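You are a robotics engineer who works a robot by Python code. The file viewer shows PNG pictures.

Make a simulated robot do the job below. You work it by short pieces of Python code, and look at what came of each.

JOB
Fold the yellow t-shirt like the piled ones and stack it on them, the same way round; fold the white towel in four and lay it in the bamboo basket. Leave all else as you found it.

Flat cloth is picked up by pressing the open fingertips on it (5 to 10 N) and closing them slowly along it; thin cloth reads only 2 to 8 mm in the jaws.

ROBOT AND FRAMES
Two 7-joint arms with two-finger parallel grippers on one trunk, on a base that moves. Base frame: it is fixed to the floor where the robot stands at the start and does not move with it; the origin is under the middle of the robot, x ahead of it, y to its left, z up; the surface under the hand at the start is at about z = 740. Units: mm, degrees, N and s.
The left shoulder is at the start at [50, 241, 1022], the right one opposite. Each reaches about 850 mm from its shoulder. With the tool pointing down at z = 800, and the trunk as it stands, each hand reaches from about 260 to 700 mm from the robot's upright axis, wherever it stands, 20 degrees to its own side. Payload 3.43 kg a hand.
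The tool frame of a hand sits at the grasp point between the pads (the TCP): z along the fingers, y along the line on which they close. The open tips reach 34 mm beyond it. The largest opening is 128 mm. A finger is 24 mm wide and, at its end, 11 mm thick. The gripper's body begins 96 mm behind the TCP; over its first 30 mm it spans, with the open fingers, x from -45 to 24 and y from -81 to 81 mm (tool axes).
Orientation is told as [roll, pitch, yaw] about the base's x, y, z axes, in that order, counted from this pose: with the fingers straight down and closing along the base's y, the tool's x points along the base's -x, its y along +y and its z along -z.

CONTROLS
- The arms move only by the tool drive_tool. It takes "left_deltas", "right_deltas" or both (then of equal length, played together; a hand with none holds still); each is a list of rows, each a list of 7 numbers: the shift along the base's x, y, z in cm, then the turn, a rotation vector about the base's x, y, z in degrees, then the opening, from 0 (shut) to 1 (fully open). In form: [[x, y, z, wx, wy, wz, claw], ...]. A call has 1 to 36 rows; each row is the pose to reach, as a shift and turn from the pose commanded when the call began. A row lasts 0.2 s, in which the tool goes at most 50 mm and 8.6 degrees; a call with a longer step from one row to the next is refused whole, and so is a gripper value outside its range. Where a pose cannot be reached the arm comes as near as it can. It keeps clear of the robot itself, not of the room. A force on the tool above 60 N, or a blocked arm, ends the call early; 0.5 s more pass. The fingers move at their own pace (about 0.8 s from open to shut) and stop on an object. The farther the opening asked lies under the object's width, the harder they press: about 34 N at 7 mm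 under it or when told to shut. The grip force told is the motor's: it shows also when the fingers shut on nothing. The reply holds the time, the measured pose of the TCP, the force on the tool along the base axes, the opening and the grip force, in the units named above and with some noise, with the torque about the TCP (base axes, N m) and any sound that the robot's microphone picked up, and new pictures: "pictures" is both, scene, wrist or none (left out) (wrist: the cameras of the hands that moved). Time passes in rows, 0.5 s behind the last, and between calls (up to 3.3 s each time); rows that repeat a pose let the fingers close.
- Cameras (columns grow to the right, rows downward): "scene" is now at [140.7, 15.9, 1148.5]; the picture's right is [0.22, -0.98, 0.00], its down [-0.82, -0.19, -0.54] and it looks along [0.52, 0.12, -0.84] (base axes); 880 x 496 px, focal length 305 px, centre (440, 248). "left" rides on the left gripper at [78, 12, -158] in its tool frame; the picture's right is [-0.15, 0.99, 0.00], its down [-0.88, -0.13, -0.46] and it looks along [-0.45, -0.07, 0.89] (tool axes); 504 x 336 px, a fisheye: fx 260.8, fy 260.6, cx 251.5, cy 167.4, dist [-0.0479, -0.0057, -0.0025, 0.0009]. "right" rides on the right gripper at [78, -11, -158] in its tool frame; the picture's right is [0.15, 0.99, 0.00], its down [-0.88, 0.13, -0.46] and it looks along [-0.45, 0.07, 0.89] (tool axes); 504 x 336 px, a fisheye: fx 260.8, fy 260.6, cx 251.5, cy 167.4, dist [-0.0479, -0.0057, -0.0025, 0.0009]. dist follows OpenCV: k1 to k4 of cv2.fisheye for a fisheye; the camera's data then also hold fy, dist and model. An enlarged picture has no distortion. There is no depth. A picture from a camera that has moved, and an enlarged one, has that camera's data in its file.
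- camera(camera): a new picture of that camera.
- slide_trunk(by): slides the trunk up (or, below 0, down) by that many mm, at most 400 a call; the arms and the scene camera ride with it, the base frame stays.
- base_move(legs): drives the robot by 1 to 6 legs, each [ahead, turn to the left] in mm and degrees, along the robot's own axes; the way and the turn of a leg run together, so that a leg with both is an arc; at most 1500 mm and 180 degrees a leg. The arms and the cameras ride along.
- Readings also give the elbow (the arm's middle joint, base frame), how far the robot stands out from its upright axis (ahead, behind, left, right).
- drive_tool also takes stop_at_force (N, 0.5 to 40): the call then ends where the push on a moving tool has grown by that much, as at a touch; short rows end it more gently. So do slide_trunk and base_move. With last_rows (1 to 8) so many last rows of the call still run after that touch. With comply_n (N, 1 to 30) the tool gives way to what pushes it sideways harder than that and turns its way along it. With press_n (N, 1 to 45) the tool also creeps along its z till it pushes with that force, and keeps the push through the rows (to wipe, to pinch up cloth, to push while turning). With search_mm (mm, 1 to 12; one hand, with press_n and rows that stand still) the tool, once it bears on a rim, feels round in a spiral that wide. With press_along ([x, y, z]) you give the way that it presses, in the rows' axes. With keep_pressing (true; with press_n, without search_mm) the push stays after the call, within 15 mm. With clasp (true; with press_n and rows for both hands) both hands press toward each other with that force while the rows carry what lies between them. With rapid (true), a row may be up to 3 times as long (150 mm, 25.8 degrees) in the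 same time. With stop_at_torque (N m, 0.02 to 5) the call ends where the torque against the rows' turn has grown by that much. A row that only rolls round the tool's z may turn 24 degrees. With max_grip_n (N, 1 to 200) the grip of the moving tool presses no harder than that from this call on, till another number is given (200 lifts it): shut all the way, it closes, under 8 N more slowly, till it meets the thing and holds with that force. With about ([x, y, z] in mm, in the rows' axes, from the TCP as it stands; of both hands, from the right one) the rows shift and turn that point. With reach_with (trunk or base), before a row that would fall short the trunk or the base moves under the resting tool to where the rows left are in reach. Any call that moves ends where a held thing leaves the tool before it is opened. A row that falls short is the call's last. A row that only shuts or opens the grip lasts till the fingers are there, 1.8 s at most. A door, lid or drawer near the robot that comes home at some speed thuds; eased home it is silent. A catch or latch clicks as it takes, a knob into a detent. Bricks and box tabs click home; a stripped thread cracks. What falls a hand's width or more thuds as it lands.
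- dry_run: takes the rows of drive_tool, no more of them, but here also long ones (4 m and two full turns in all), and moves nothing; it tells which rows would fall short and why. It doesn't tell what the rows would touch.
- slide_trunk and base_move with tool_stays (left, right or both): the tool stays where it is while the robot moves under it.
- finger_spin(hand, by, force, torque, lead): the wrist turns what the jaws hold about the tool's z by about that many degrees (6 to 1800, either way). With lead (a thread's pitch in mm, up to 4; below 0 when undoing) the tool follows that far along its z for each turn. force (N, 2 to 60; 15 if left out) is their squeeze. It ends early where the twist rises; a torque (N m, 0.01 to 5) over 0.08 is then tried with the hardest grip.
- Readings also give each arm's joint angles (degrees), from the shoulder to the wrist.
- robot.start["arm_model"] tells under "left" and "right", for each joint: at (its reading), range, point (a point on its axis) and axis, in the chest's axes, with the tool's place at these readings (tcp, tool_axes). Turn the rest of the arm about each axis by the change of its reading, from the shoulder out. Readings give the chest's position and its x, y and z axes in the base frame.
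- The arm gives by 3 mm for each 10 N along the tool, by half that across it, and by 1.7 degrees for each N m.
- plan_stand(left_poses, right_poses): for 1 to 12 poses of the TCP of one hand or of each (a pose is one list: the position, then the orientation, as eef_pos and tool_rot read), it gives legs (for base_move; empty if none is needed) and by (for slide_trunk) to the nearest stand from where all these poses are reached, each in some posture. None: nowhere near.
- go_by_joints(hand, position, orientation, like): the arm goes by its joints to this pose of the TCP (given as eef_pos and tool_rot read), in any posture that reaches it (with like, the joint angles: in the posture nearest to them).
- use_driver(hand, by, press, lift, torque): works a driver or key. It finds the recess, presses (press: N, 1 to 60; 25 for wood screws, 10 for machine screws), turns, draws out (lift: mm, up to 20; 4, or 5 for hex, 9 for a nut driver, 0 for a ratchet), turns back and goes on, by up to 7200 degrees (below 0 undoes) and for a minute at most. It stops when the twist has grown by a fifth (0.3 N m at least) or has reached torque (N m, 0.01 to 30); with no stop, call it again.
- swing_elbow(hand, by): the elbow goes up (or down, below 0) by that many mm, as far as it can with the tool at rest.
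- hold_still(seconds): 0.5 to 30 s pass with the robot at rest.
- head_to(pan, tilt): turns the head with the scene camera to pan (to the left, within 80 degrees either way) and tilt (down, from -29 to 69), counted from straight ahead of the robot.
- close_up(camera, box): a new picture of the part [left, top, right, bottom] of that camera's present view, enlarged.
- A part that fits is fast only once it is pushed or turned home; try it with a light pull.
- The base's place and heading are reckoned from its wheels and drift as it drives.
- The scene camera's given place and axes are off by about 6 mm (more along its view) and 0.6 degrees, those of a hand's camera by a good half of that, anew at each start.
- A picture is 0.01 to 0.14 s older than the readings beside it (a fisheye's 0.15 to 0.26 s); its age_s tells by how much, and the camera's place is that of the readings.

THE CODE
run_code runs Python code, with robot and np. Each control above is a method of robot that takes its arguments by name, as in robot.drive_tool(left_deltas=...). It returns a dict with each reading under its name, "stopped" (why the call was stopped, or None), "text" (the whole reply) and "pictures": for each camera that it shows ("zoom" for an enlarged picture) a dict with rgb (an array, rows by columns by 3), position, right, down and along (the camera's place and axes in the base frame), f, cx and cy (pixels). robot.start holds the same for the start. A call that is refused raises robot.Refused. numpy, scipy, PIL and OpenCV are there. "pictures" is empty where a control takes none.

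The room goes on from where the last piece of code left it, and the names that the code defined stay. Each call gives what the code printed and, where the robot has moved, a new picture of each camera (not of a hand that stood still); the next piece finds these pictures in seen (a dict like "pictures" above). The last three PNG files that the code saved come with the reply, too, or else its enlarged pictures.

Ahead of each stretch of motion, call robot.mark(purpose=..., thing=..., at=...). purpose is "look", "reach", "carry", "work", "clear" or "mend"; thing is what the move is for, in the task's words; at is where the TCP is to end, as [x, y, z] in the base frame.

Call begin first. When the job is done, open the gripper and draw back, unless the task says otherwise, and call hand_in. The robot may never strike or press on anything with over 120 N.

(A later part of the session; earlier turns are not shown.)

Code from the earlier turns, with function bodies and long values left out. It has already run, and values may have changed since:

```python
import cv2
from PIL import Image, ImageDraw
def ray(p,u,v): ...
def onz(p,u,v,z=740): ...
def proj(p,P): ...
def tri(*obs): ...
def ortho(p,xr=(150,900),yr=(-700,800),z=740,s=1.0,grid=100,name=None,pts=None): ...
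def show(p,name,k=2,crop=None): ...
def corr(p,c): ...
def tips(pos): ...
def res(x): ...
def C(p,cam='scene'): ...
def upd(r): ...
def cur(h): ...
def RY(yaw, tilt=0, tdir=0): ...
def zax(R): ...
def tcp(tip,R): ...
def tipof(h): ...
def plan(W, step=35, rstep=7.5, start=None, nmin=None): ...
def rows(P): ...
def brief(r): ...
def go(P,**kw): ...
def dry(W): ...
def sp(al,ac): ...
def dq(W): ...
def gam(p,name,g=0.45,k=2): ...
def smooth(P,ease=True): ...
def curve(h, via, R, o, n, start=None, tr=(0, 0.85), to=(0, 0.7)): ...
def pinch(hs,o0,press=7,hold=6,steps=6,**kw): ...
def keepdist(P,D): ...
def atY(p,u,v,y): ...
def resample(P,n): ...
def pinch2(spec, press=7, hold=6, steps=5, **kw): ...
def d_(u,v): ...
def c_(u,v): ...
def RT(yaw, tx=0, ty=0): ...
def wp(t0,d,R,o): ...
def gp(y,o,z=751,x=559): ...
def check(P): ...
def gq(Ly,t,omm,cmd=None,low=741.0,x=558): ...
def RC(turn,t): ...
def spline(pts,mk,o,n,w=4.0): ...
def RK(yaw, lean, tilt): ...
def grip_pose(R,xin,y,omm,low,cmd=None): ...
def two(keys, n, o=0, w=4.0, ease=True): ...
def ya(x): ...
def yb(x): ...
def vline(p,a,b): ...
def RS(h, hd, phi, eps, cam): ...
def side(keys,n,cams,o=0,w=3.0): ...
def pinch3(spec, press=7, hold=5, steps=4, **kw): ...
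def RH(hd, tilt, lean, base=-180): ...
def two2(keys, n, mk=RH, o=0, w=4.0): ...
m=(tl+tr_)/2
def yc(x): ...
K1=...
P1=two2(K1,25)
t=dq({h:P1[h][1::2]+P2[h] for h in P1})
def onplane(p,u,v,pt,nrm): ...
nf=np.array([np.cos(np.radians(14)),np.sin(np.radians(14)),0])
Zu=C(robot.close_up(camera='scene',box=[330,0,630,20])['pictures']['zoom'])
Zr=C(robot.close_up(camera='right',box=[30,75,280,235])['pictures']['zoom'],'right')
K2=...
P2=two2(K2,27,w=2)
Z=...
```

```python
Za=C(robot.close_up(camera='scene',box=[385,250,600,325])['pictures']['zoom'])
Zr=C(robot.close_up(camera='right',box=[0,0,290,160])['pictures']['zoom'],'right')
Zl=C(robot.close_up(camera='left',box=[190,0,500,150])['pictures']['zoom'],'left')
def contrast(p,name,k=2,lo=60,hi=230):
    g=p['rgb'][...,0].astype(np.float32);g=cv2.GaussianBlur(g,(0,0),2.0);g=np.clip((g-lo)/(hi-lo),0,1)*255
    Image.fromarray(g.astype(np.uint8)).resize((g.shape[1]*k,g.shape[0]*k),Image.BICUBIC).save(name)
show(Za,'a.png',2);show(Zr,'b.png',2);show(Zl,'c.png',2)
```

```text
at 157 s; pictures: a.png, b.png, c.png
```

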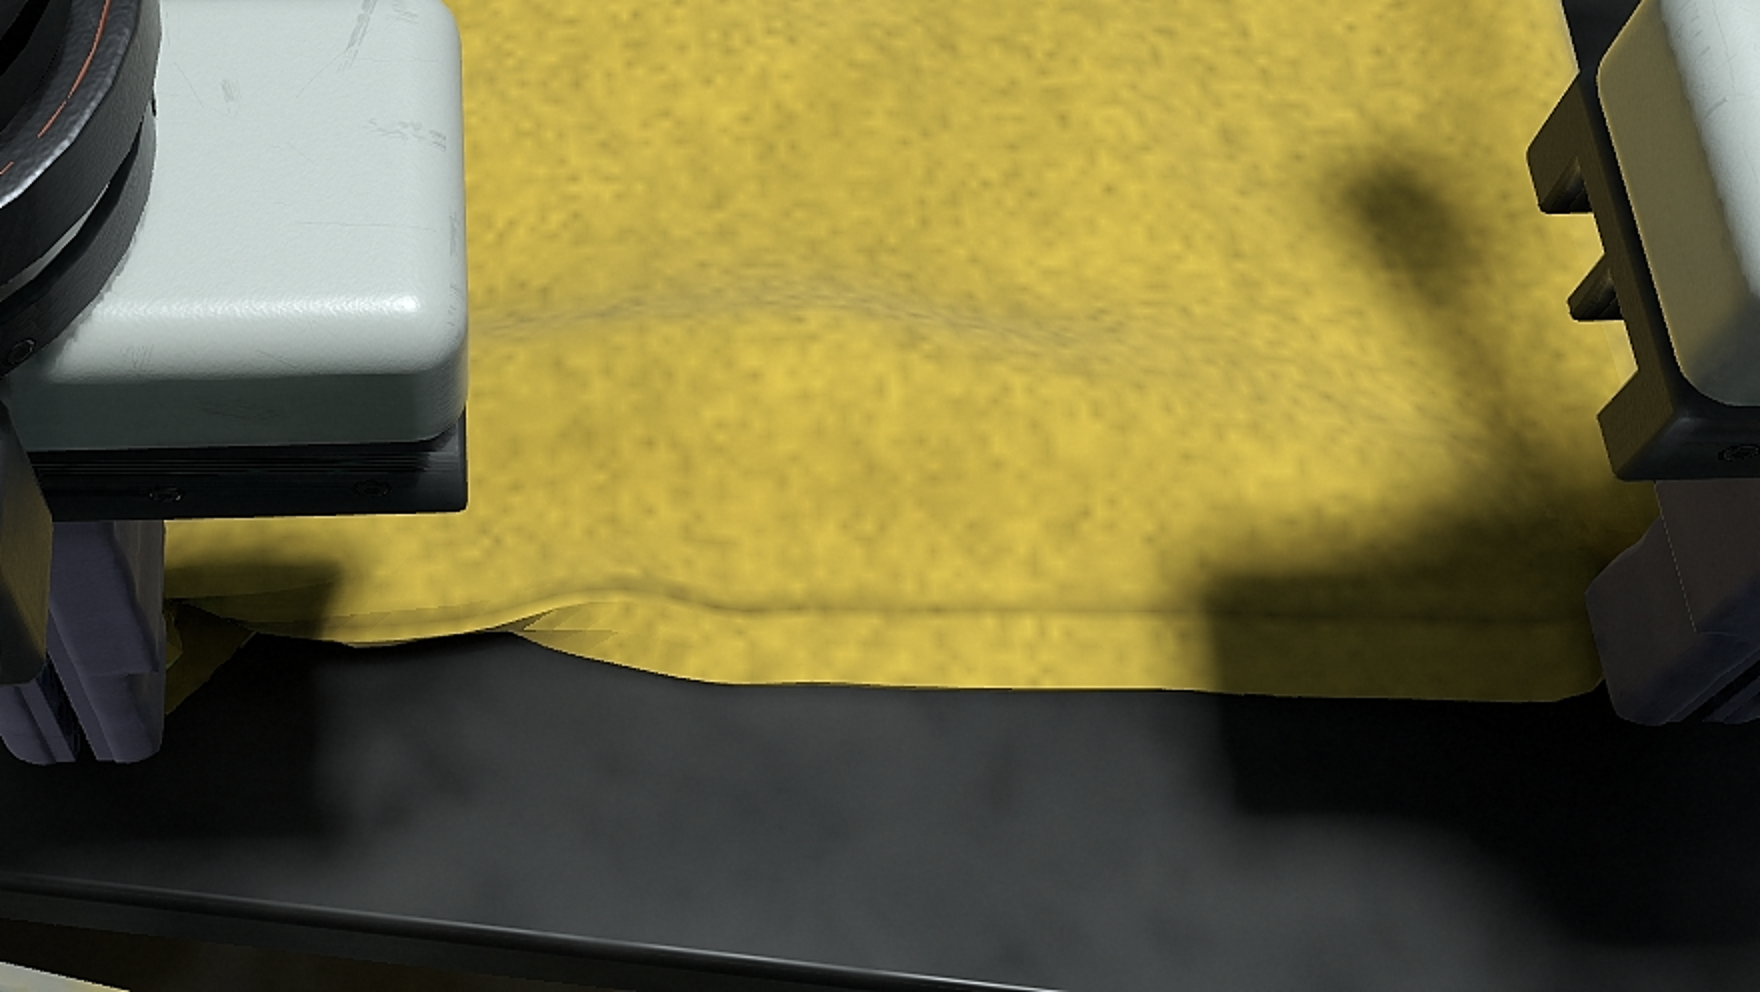

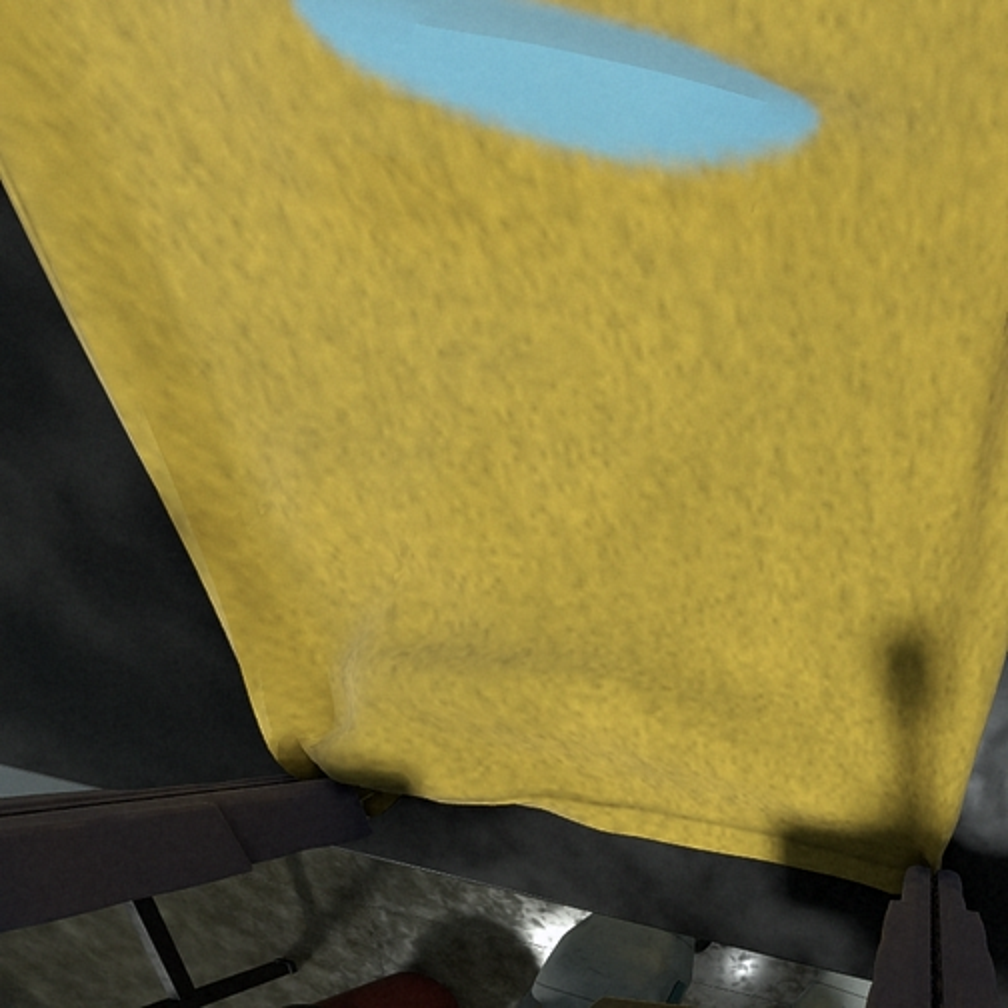

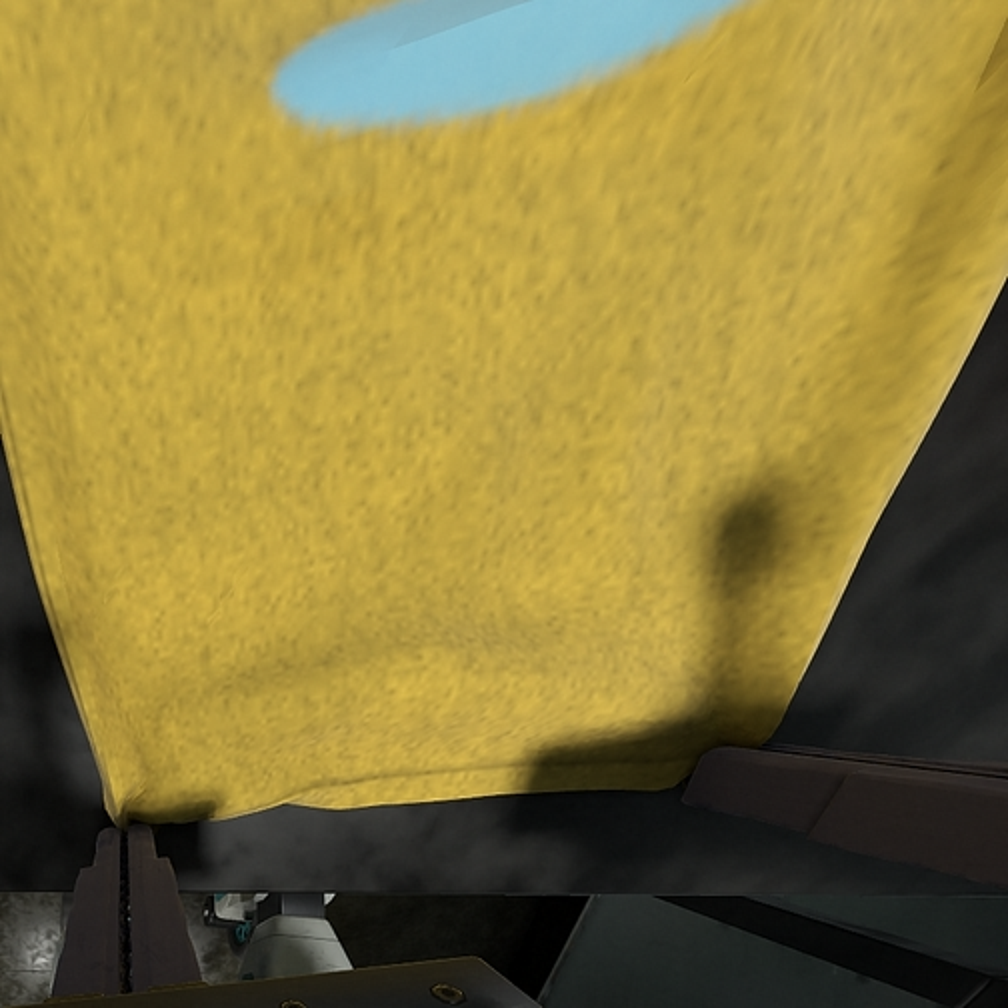

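```python
tl=tipof('left');tr_=tipof('right');Rh=RH(14,0,0);u14=np.array([-np.sin(np.radians(14)),np.cos(np.radians(14)),0])
P={h:[wp(t0,sg*u14*4+[0,0,-2],Rh,0.13),wp(t0,sg*u14*9+[0,0,-2],Rh,0.2),wp(t0,sg*u14*9+[0,0,4],Rh,0.2),wp(t0,sg*u14*6+nf*6+[0,0,22],Rh,0.2)] for h,t0,sg in(('left',tl,1),('right',tr_,-1))}
robot.mark(purpose='mend',thing='yellow t-shirt',at=[float(x) for x in P['left'][-1][0]])
r=go(P)
Za=C(robot.close_up(camera='scene',box=[370,250,610,330])['pictures']['zoom'])
ortho(C(robot.close_up(camera='left',box=[170,40,380,200])['pictures']['zoom'],'left'),name='o1.png',z=746,xr=(290,450),yr=(20,200),s=5,grid=20)
ortho(C(robot.close_up(camera='right',box=[130,40,340,200])['pictures']['zoom'],'right'),name='o2.png',z=746,xr=(340,500),yr=(-200,-20),s=5,grid=20)
show(Za,'a.png',2)
```

```text
stopped: None t 158.2
left [330.3, 130.0, 808.6] [0.1, 0.2, -165.6] F [-2.6, 1.6, 0.7] open 25.8 grip 0.0 elbow [342.0, 425.0, 1103.0] q [109.9, 39.8, -103.8, 139.0, 99.2, -78.1, -69.1]
right [396.5, -139.9, 809.4] [0.0, 0.3, -166.1] F [0.6, 0.7, 0.2] open 25.8 grip 0.0 elbow [324.0, -404.0, 1172.0] q [126.7, 34.6, -124.8, 127.0, -71.8, 63.9, 65.1]
left joints allow a turn about the tool's z of: [100.0, -270.0] | right joints allow a turn about the tool's z of: [120.0, -240.0] | robot x, y, heading: [55.5, 0.5, 0.0] | chest position: [55.1, 0.1, 1022.5] | stops so far: 1
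at 158 s; pictures: scene, right, left, o1.png, o2.png, a.png
```

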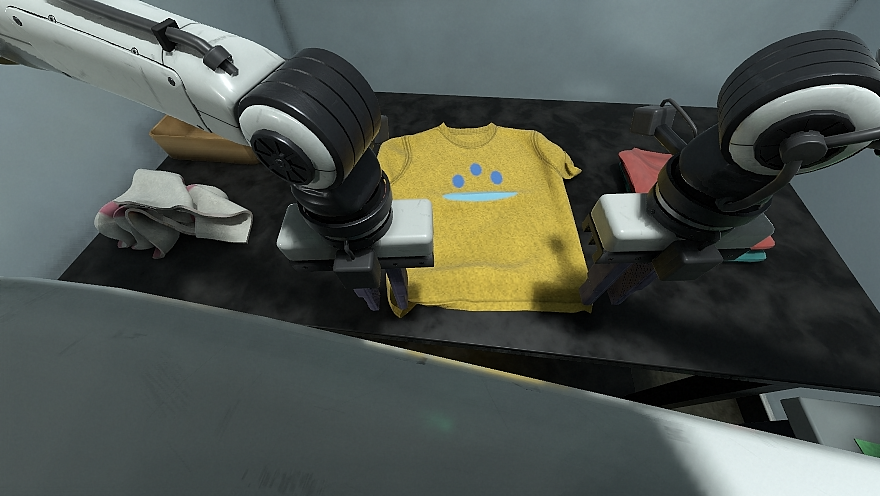

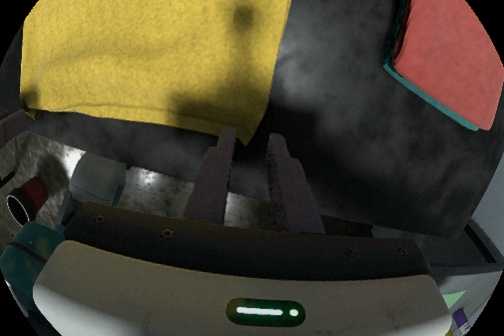

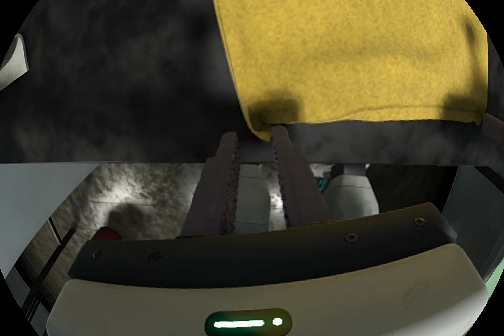

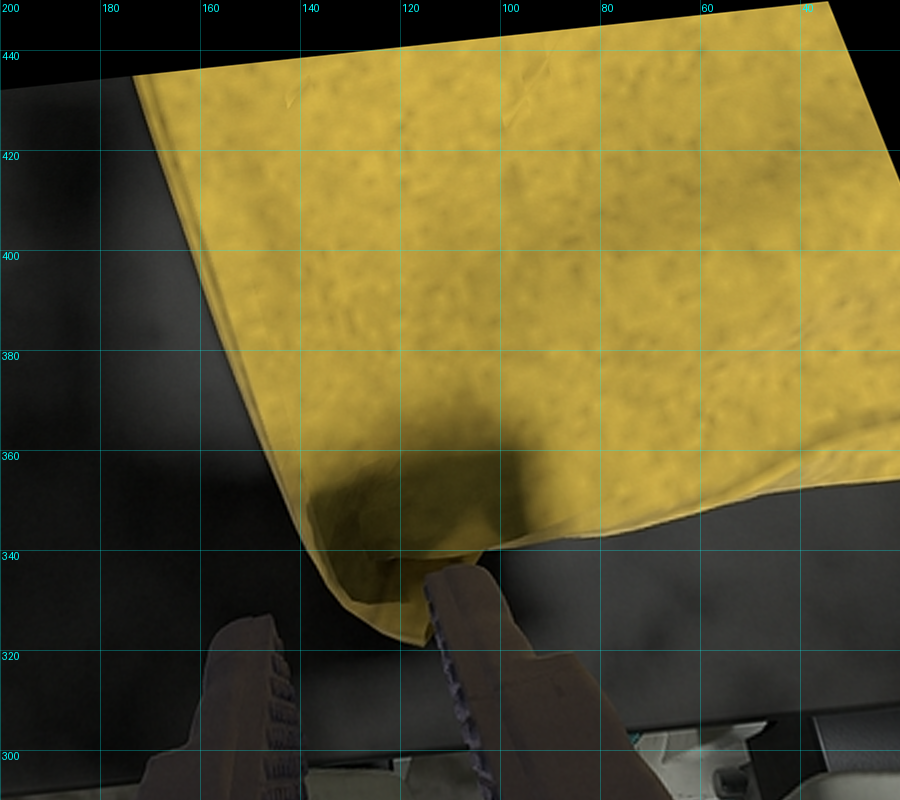

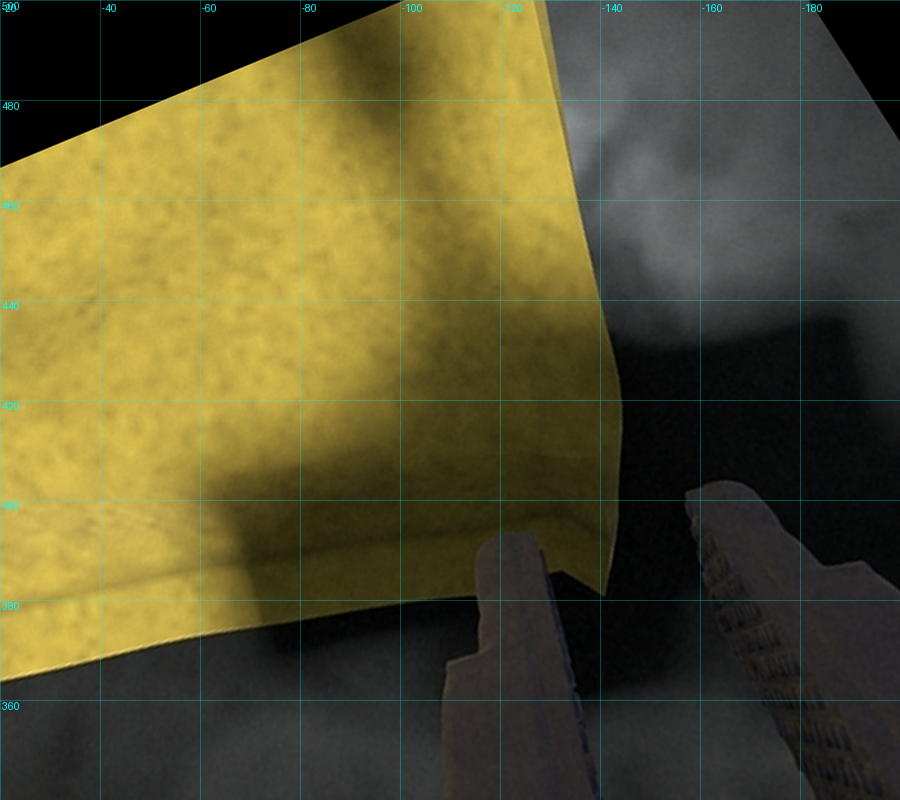

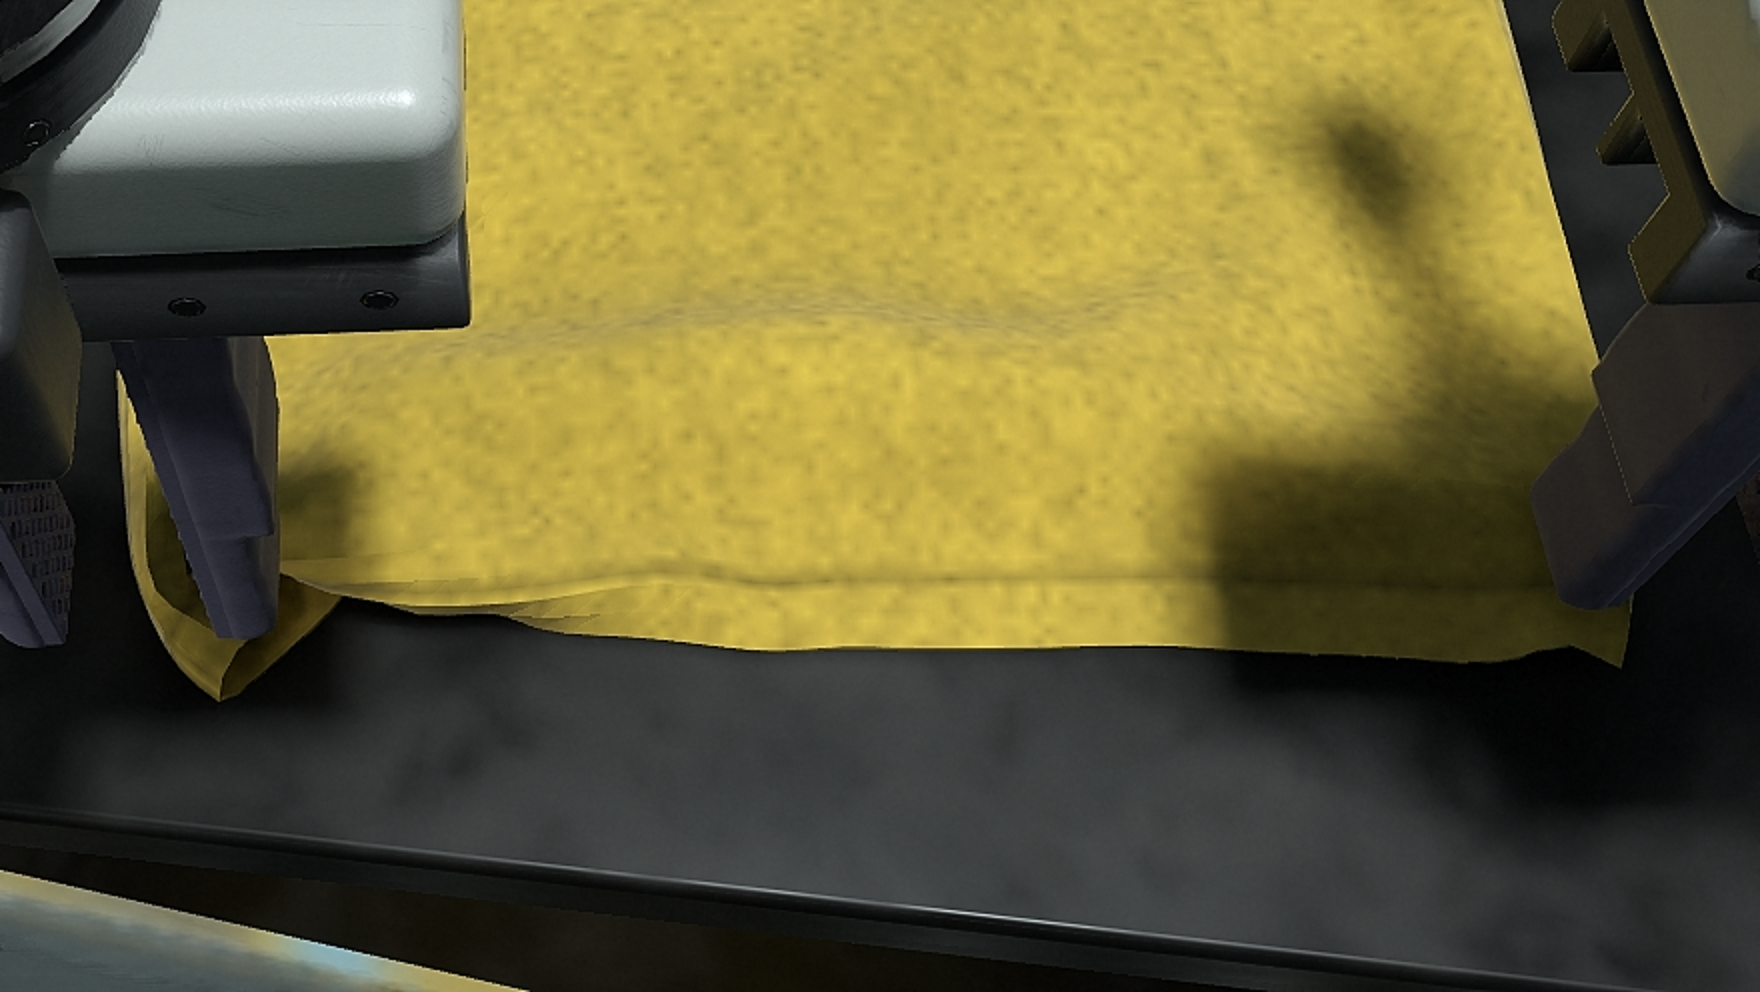

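```python
Rl_=RH(16,9,0);Rr_=RH(16,0,0)
gl=tcp([711,174,760],Rl_);gr=tcp([383,73,762],Rr_)
pL,rL,_=cur('left');pR,rR,_=cur('right')
P={'left':curve('left',[pL+[60,15,70],gl+[-20,0,80],gl],Rl_,0.36,13),'right':curve('right',[pR+[0,10,45],gr+[0,-40,60],gr],Rr_,0.36,13)}
if check(P):
    robot.mark(purpose='mend',thing='yellow t-shirt',at=[float(x) for x in gl])
    r=go(P)
    ortho(C(robot.close_up(camera='left',box=[110,60,400,220])['pictures']['zoom'],'left'),name='o1.png',z=744,xr=(620,800),yr=(60,320),s=4,grid=20,pts=[(711,174)])
    ortho(C(robot.close_up(camera='right',box=[130,40,380,200])['pictures']['zoom'],'right'),name='o2.png',z=745,xr=(300,500),yr=(-20,200),s=4,grid=20,pts=[(383,73)])
```

```text
left 13 max step 38.5 max turn 0.8
right 13 max step 22.4 max turn 0.2
every row is in reach
stopped: None t 161.3
left [705.5, 172.8, 793.9] [-0.1, 8.8, -164.2] F [-4.1, 2.0, 0.2] open 45.6 grip 0.1 elbow [408.0, 306.0, 1049.0] q [96.0, 15.5, -103.5, 49.0, 95.5, -79.2, -131.0]
right [382.9, 73.5, 795.3] [0.2, -0.2, -164.2] F [0.7, -0.8, 2.2] open 45.8 grip 0.0 elbow [378.0, -195.0, 1164.0] q [118.9, -5.1, -113.4, 100.5, -62.7, 62.3, 76.6]
left joints allow a turn about the tool's z of: [40.0, -300.0] | right joints allow a turn about the tool's z of: [100.0, -250.0] | robot x, y, heading: [55.5, 0.5, 0.0] | chest position: [54.8, 0.1, 1022.1] | stops so far: 1
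at 161 s; pictures: scene, right, left, o1.png, o2.png
```

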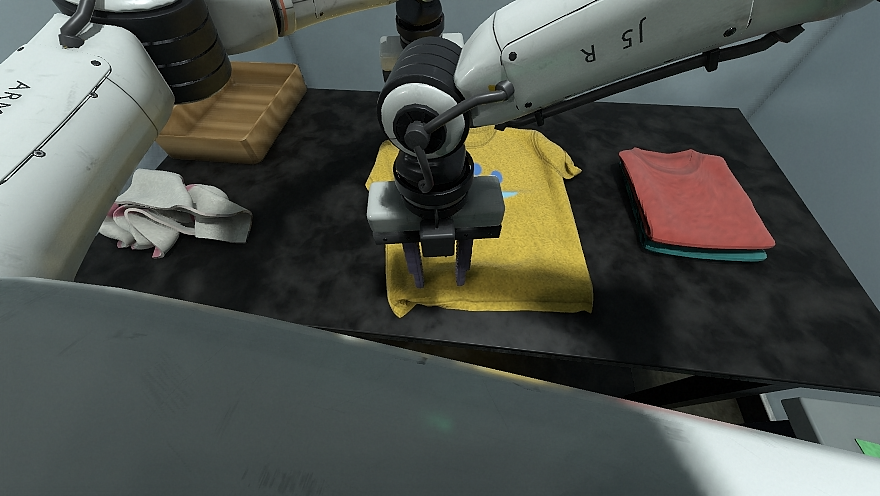

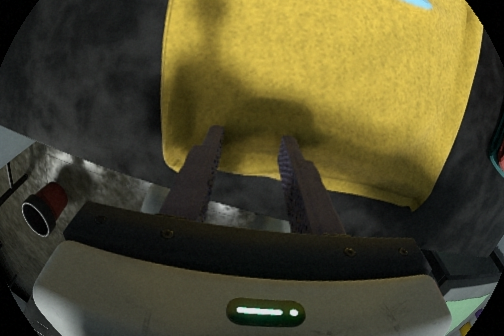

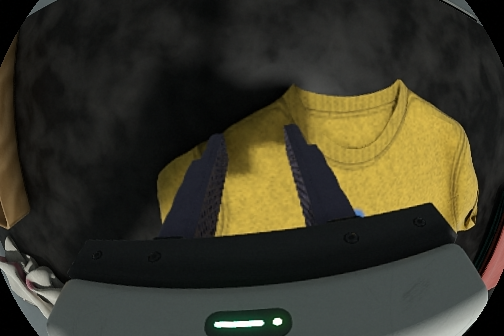

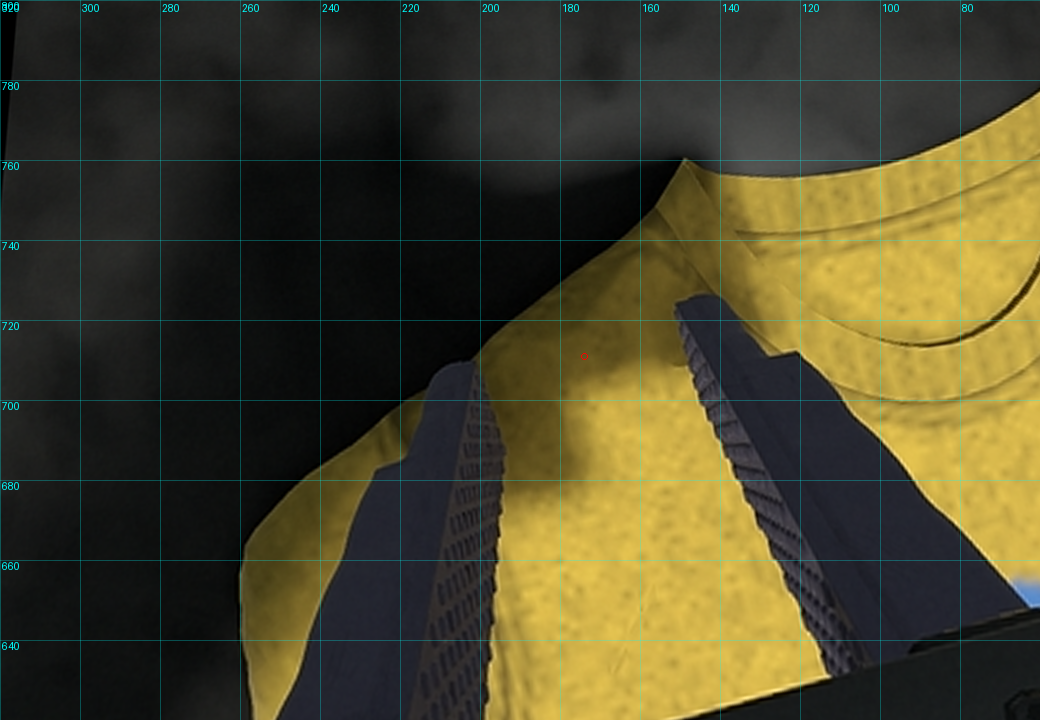

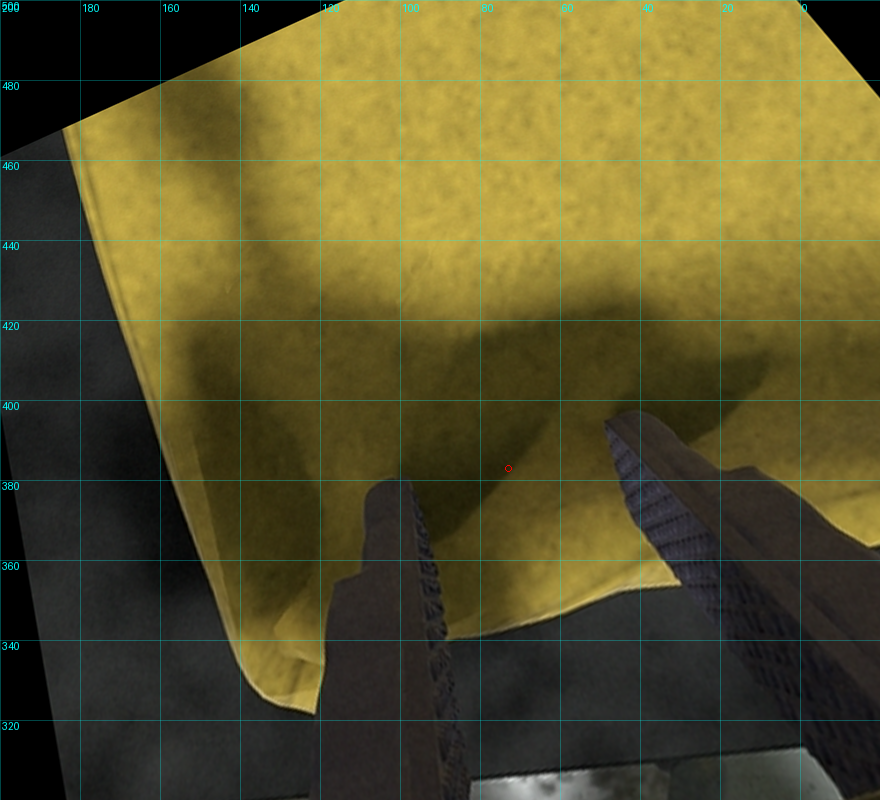

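```python
robot.mark(purpose='mend',thing='yellow t-shirt',at=[704.,173.,777.])
r=pinch3({'left':(0.36,(-3,0,-10)),'right':(0.36,(0,0,-10))},press=8,hold=7,steps=6)
```

```text
stopped: None t 170.0
left [704.7, 173.2, 777.6] [0.1, 9.0, -164.1] F [-5.0, 1.6, 7.6] open 4.8 grip 7.2 elbow [408.0, 308.0, 1040.0] q [94.2, 16.0, -103.2, 49.7, 94.2, -77.6, -130.4]
right [383.3, 73.2, 778.0] [-0.2, 0.1, -164.2] F [0.2, -0.7, 7.8] open 4.4 grip 6.7 elbow [381.0, -193.0, 1155.0] q [117.4, -5.6, -115.2, 100.8, -64.7, 59.9, 77.6]
left joints allow a turn about the tool's z of: [40.0, -300.0] | right joints allow a turn about the tool's z of: [90.0, -250.0] | robot x, y, heading: [55.5, 0.5, 0.0] | chest position: [54.2, -0.2, 1022.1] | stops so far: 1
at 170 s; pictures: scene, right, left
```

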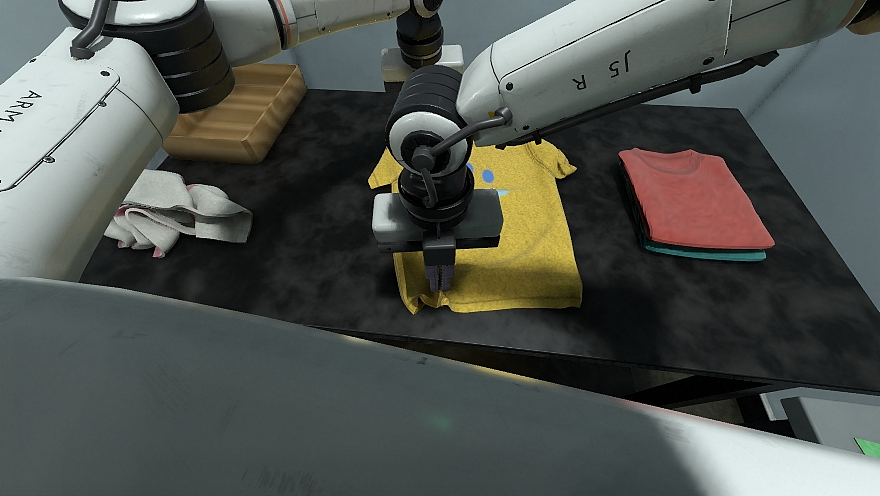

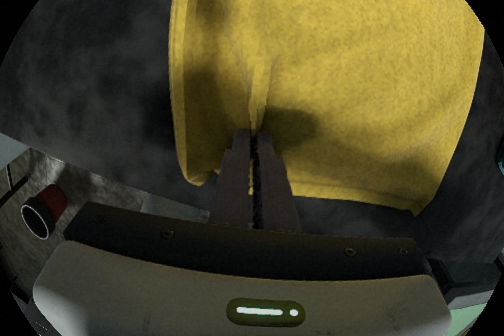

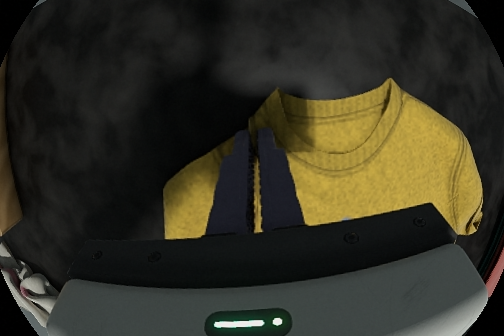

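```python
tl=tipof('left');tr_=tipof('right');m=(tl+tr_)/2;D0=np.linalg.norm(tl-tr_);hd0=np.degrees(np.arctan2(*(tl-tr_)[1::-1]))-90;print(m,D0,hd0)
K1=[(*m,hd0,D0,0,9,0,0),(m[0],m[1]-3,790,hd0+1,D0+4,0,8,0,0),(m[0]-5,m[1]-15,900,hd0+10,347,0,6,0,0),(m[0]-30,m[1]-25,1020,hd0+28,347,0,3,0,0),(450,95,1085,hd0+50,347,-4,0,0,0),(350,95,1095,-4,347,-16,0,0,0),(274,95,1085,4,347,-27,0,0,0)]
P=two(K1,24)
if check(P):
    robot.mark(purpose='work',thing='yellow t-shirt',at=[float(x) for x in P['left'][-1][0]])
    r=go(P)
```

```text
[546.6 124.  744. ] 341.85114959395594 -72.76814214764879
left 24 max step 44.5 max turn 7.2
right 24 max step 30.7 max turn 7.0
left hand would fall short: row 21, 22, 23, 24 (row 21: joint 1, 6 at its end (1 is at the shoulder); short by 21.0 mm and 3.0 degrees; the last pose is in reach with the trunk moved by 50.0 mm; with reach_with the robot looks for a place from which the rows are in reach)
at 170 s; pictures: scene
```

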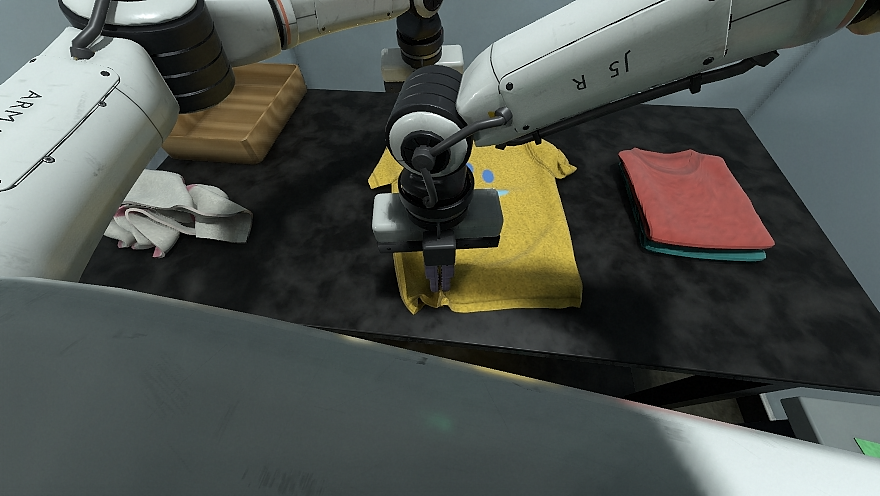

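```python
ok=False
for ll,tb,xe,ym in[(-12,-20,284,80),(-20,-20,280,80),(-25,-18,284,70),(-12,-12,295,60),(-25,-12,295,50),(-30,-10,300,40)]:
    K1=[(*m,hd0,D0,0,9,0,0),(m[0],m[1]-3,790,hd0+1,D0+4,0,8,0,0),(m[0]-5,m[1]-15,900,hd0+10,347,0,6,0,0),(m[0]-30,m[1]-25,1020,hd0+28,347,0,3,0,0),(450,90,1082,hd0+50,347,0,ll/3,0,0),(360,ym+3,1088,-4,347,tb/3,ll*0.8,0,0),(xe,ym,1076,4,347,tb,ll,0,0)]
    P=two(K1,24);t=dq(P);print(ll,tb,xe,ym,t[:170])
    if t.startswith('every'):ok=True;break
if ok and check(P):
    robot.mark(purpose='work',thing='yellow t-shirt',at=[float(x) for x in P['left'][-1][0]])
    r=go(P)
```

```text
-12 -20 284 80 every row is in reach
left 24 max step 44.9 max turn 7.3
right 24 max step 30.0 max turn 6.9
every row is in reach
stopped: None t 175.3
left [281.5, 261.0, 1103.6] [-20.5, -11.5, -81.8] F [-1.0, 2.6, -0.9] open 4.8 grip 6.6 elbow [162.0, 500.0, 1184.0] q [163.8, 59.7, -120.5, 106.3, 159.2, -115.2, -26.5]
right [307.1, -93.2, 1104.9] [-19.8, -0.3, -85.9] F [2.0, 0.3, 0.7] open 4.0 grip 5.1 elbow [306.0, -358.0, 1228.0] q [135.5, 25.9, -87.7, 94.6, -25.7, 111.9, -10.9]
left joints allow a turn about the tool's z of: [140.0, -200.0] | right joints allow a turn about the tool's z of: [220.0, -160.0] | robot x, y, heading: [55.5, 0.5, 0.0] | chest position: [54.9, 0.1, 1022.0] | stops so far: 1
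at 175 s; pictures: scene, right, left
```

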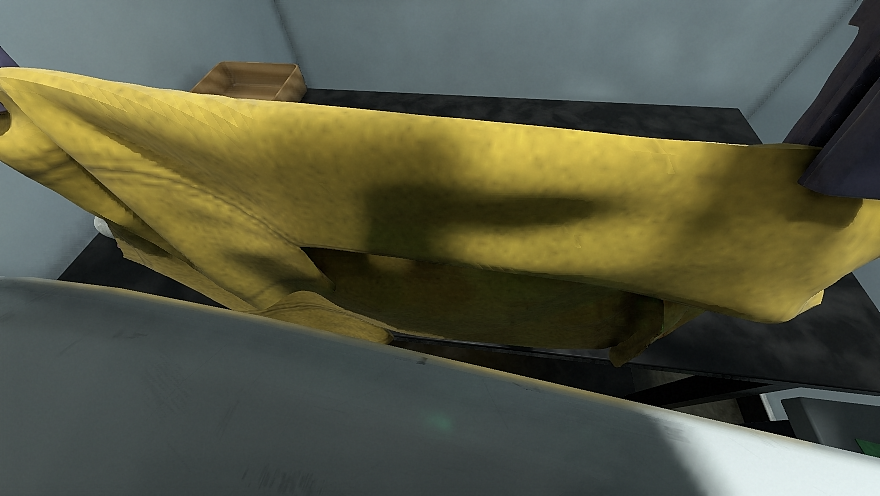

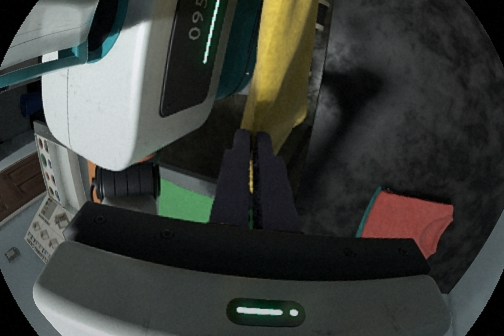

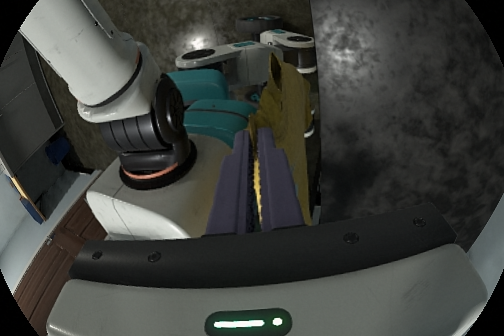

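```python
K2=[K1[-1]]+[(x,y,z,hd,347,t,l,0,0) for x,y,z,hd,t,l in[(281,82,1020,4,-20,-10),(285,86,972,4,-20,-8),(320,91,950,3.5,-16,-6),(385,96,925,3,-12,-4),(455,100,888,2.5,-10,-2),(520,102,845,2,-10,0),(580,102,797,1.5,-10,0),(620,102,762,1.5,-10,0),(636,102,749,1.5,-10,0)]]
P=two(K2,24,w=2)
if check(P):
    robot.mark(purpose='work',thing='yellow t-shirt',at=[float(x) for x in P['left'][-1][0]])
    r=go(P)
    Z=C(robot.close_up(camera='scene',box=[305,130,605,335])['pictures']['zoom'])
    ortho(Z,name='o1.png',z=744,xr=(270,720),yr=(-180,380),s=2.4,grid=50)
```

```text
left 24 max step 26.9 max turn 2.8
right 24 max step 26.1 max turn 2.5
every row is in reach
stopped: None t 182.7
left [637.3, 275.3, 783.4] [-10.2, 0.1, -88.7] F [-1.3, 0.3, 2.8] open 4.8 grip 7.4 elbow [392.0, 352.0, 1063.0] q [99.8, 24.1, -117.8, 46.9, 116.4, -89.1, -70.6]
right [646.5, -70.9, 782.5] [-10.4, 0.3, -88.1] F [0.4, 1.1, 2.6] open 4.2 grip 6.0 elbow [409.0, -179.0, 1027.0] q [92.0, -7.9, -108.2, 17.8, -67.4, 95.8, -67.0]
left joints allow a turn about the tool's z of: [100.0, -250.0] | right joints allow a turn about the tool's z of: [240.0, -100.0] | robot x, y, heading: [55.5, 0.5, 0.0] | chest position: [54.6, -0.0, 1022.6] | stops so far: 1
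at 183 s; pictures: scene, right, left, o1.png
```

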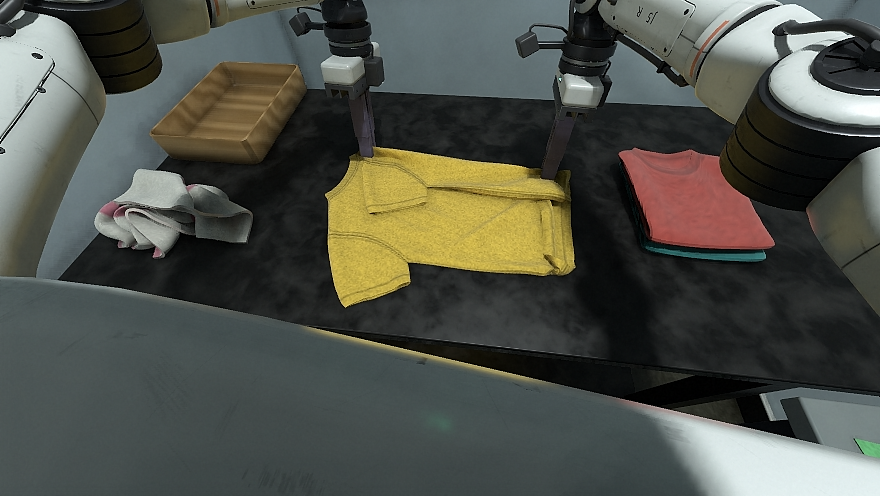

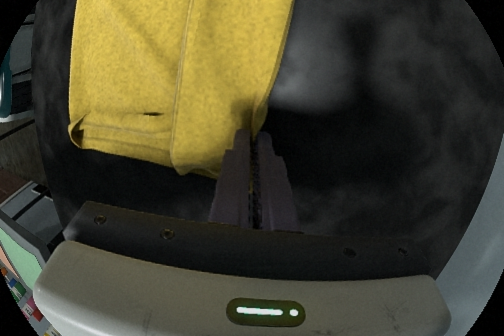

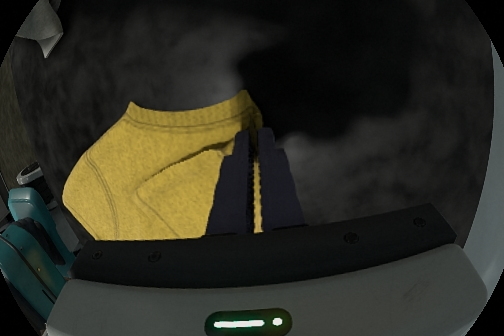

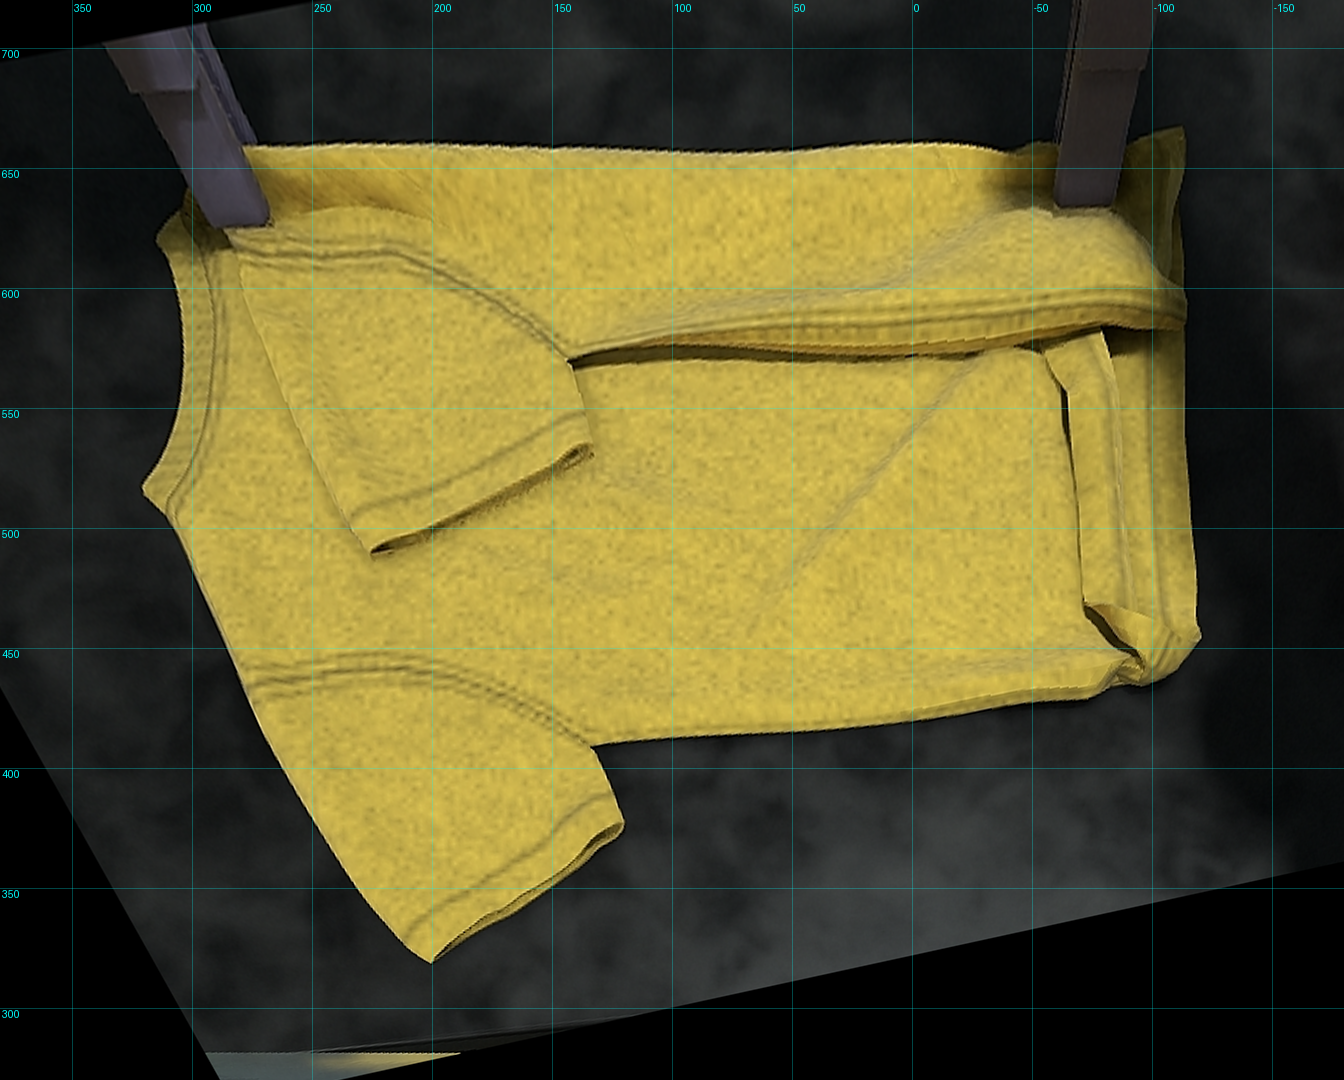

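```python
pL,rL,_=cur('left');pR,rR,_=cur('right')
R2=RY(-88.5);R3=RY(-88.5,3,0)
robot.mark(purpose='clear',thing='yellow t-shirt',at=[float(pL[0]+4),float(pL[1]),float(pL[2]+14)])
P={h:[(p+[1,0,1],r_,0.15),(p+[3,0,3],r_,0.3),(p+[4,0,5],r_,0.3),(p+[4,0,14],r_,0.3)] for h,p,r_ in(('left',pL,rL),('right',pR,rR))}
gl=tcp([345,198,750],R2);gr=tcp([440,-58,758],R3)
P['left']+=curve('left',[pL+[0,0,90],gl+[0,0,100],gl],R2,0.3,13,start=P['left'][-1])
P['right']+=curve('right',[pR+[0,0,90],gr+[0,0,100],gr],R3,0.26,13,start=P['right'][-1])
if check(P):
    r=go({h:P[h][:4] for h in P})
    robot.mark(purpose='reach',thing='yellow t-shirt',at=[float(x) for x in gl])
    r=go({h:P[h][4:] for h in P})
    Z=C(robot.close_up(camera='scene',box=[305,130,605,325])['pictures']['zoom'])
    ortho(Z,name='o1.png',z=744,xr=(270,720),yr=(-180,380),s=2.2,grid=50)
    ortho(C(robot.close_up(camera='right',box=[200,60,480,230])['pictures']['zoom'],'right'),name='o2.png',z=746,xr=(380,720),yr=(-160,40),s=3,grid=20)
```

```text
left 17 max step 33.9 max turn 0.9
right 17 max step 26.0 max turn 1.2
every row is in reach
stopped: None t 184.3
left [642.1, 275.4, 796.2] [-10.1, 0.2, -88.6] F [-2.3, 1.6, -0.1] open 39.0 grip 0.0 elbow [394.0, 347.0, 1067.0] q [100.5, 23.2, -117.3, 44.7, 116.5, -90.8, -71.5]
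right [650.5, -70.8, 796.0] [-10.2, 0.3, -88.1] F [1.1, 1.9, 0.5] open 38.2 grip 0.1 elbow [402.0, -151.0, 1024.0] q [91.6, -13.2, -108.4, 6.3, -67.8, 99.1, -72.4]
left joints allow a turn about the tool's z of: [100.0, -250.0] | right joints allow a turn about the tool's z of: [240.0, -100.0] | robot x, y, heading: [55.5, 0.5, 0.0] | chest position: [55.1, 0.1, 1022.4] | stops so far: 1
stopped: None t 187.4
left [344.8, 198.4, 784.4] [0.1, -0.2, -88.5] F [-1.4, 1.4, 0.4] open 39.0 grip 0.0 elbow [283.0, 475.0, 1123.0] q [123.0, 51.9, -125.7, 140.7, 96.3, -69.3, -7.1]
right [438.4, -57.4, 792.2] [3.1, -0.3, -88.8] F [1.8, 0.7, 0.9] open 32.1 grip 0.1 elbow [383.0, -340.0, 1118.0] q [110.4, 22.1, -110.4, 113.1, -80.1, 71.7, -4.7]
left joints allow a turn about the tool's z of: [160.0, -180.0] | right joints allow a turn about the tool's z of: [200.0, -160.0] | robot x, y, heading: [55.5, 0.5, 0.0] | chest position: [55.0, 0.1, 1021.9] | stops so far: 1
at 187 s; pictures: scene, right, left, o1.png, o2.png
```

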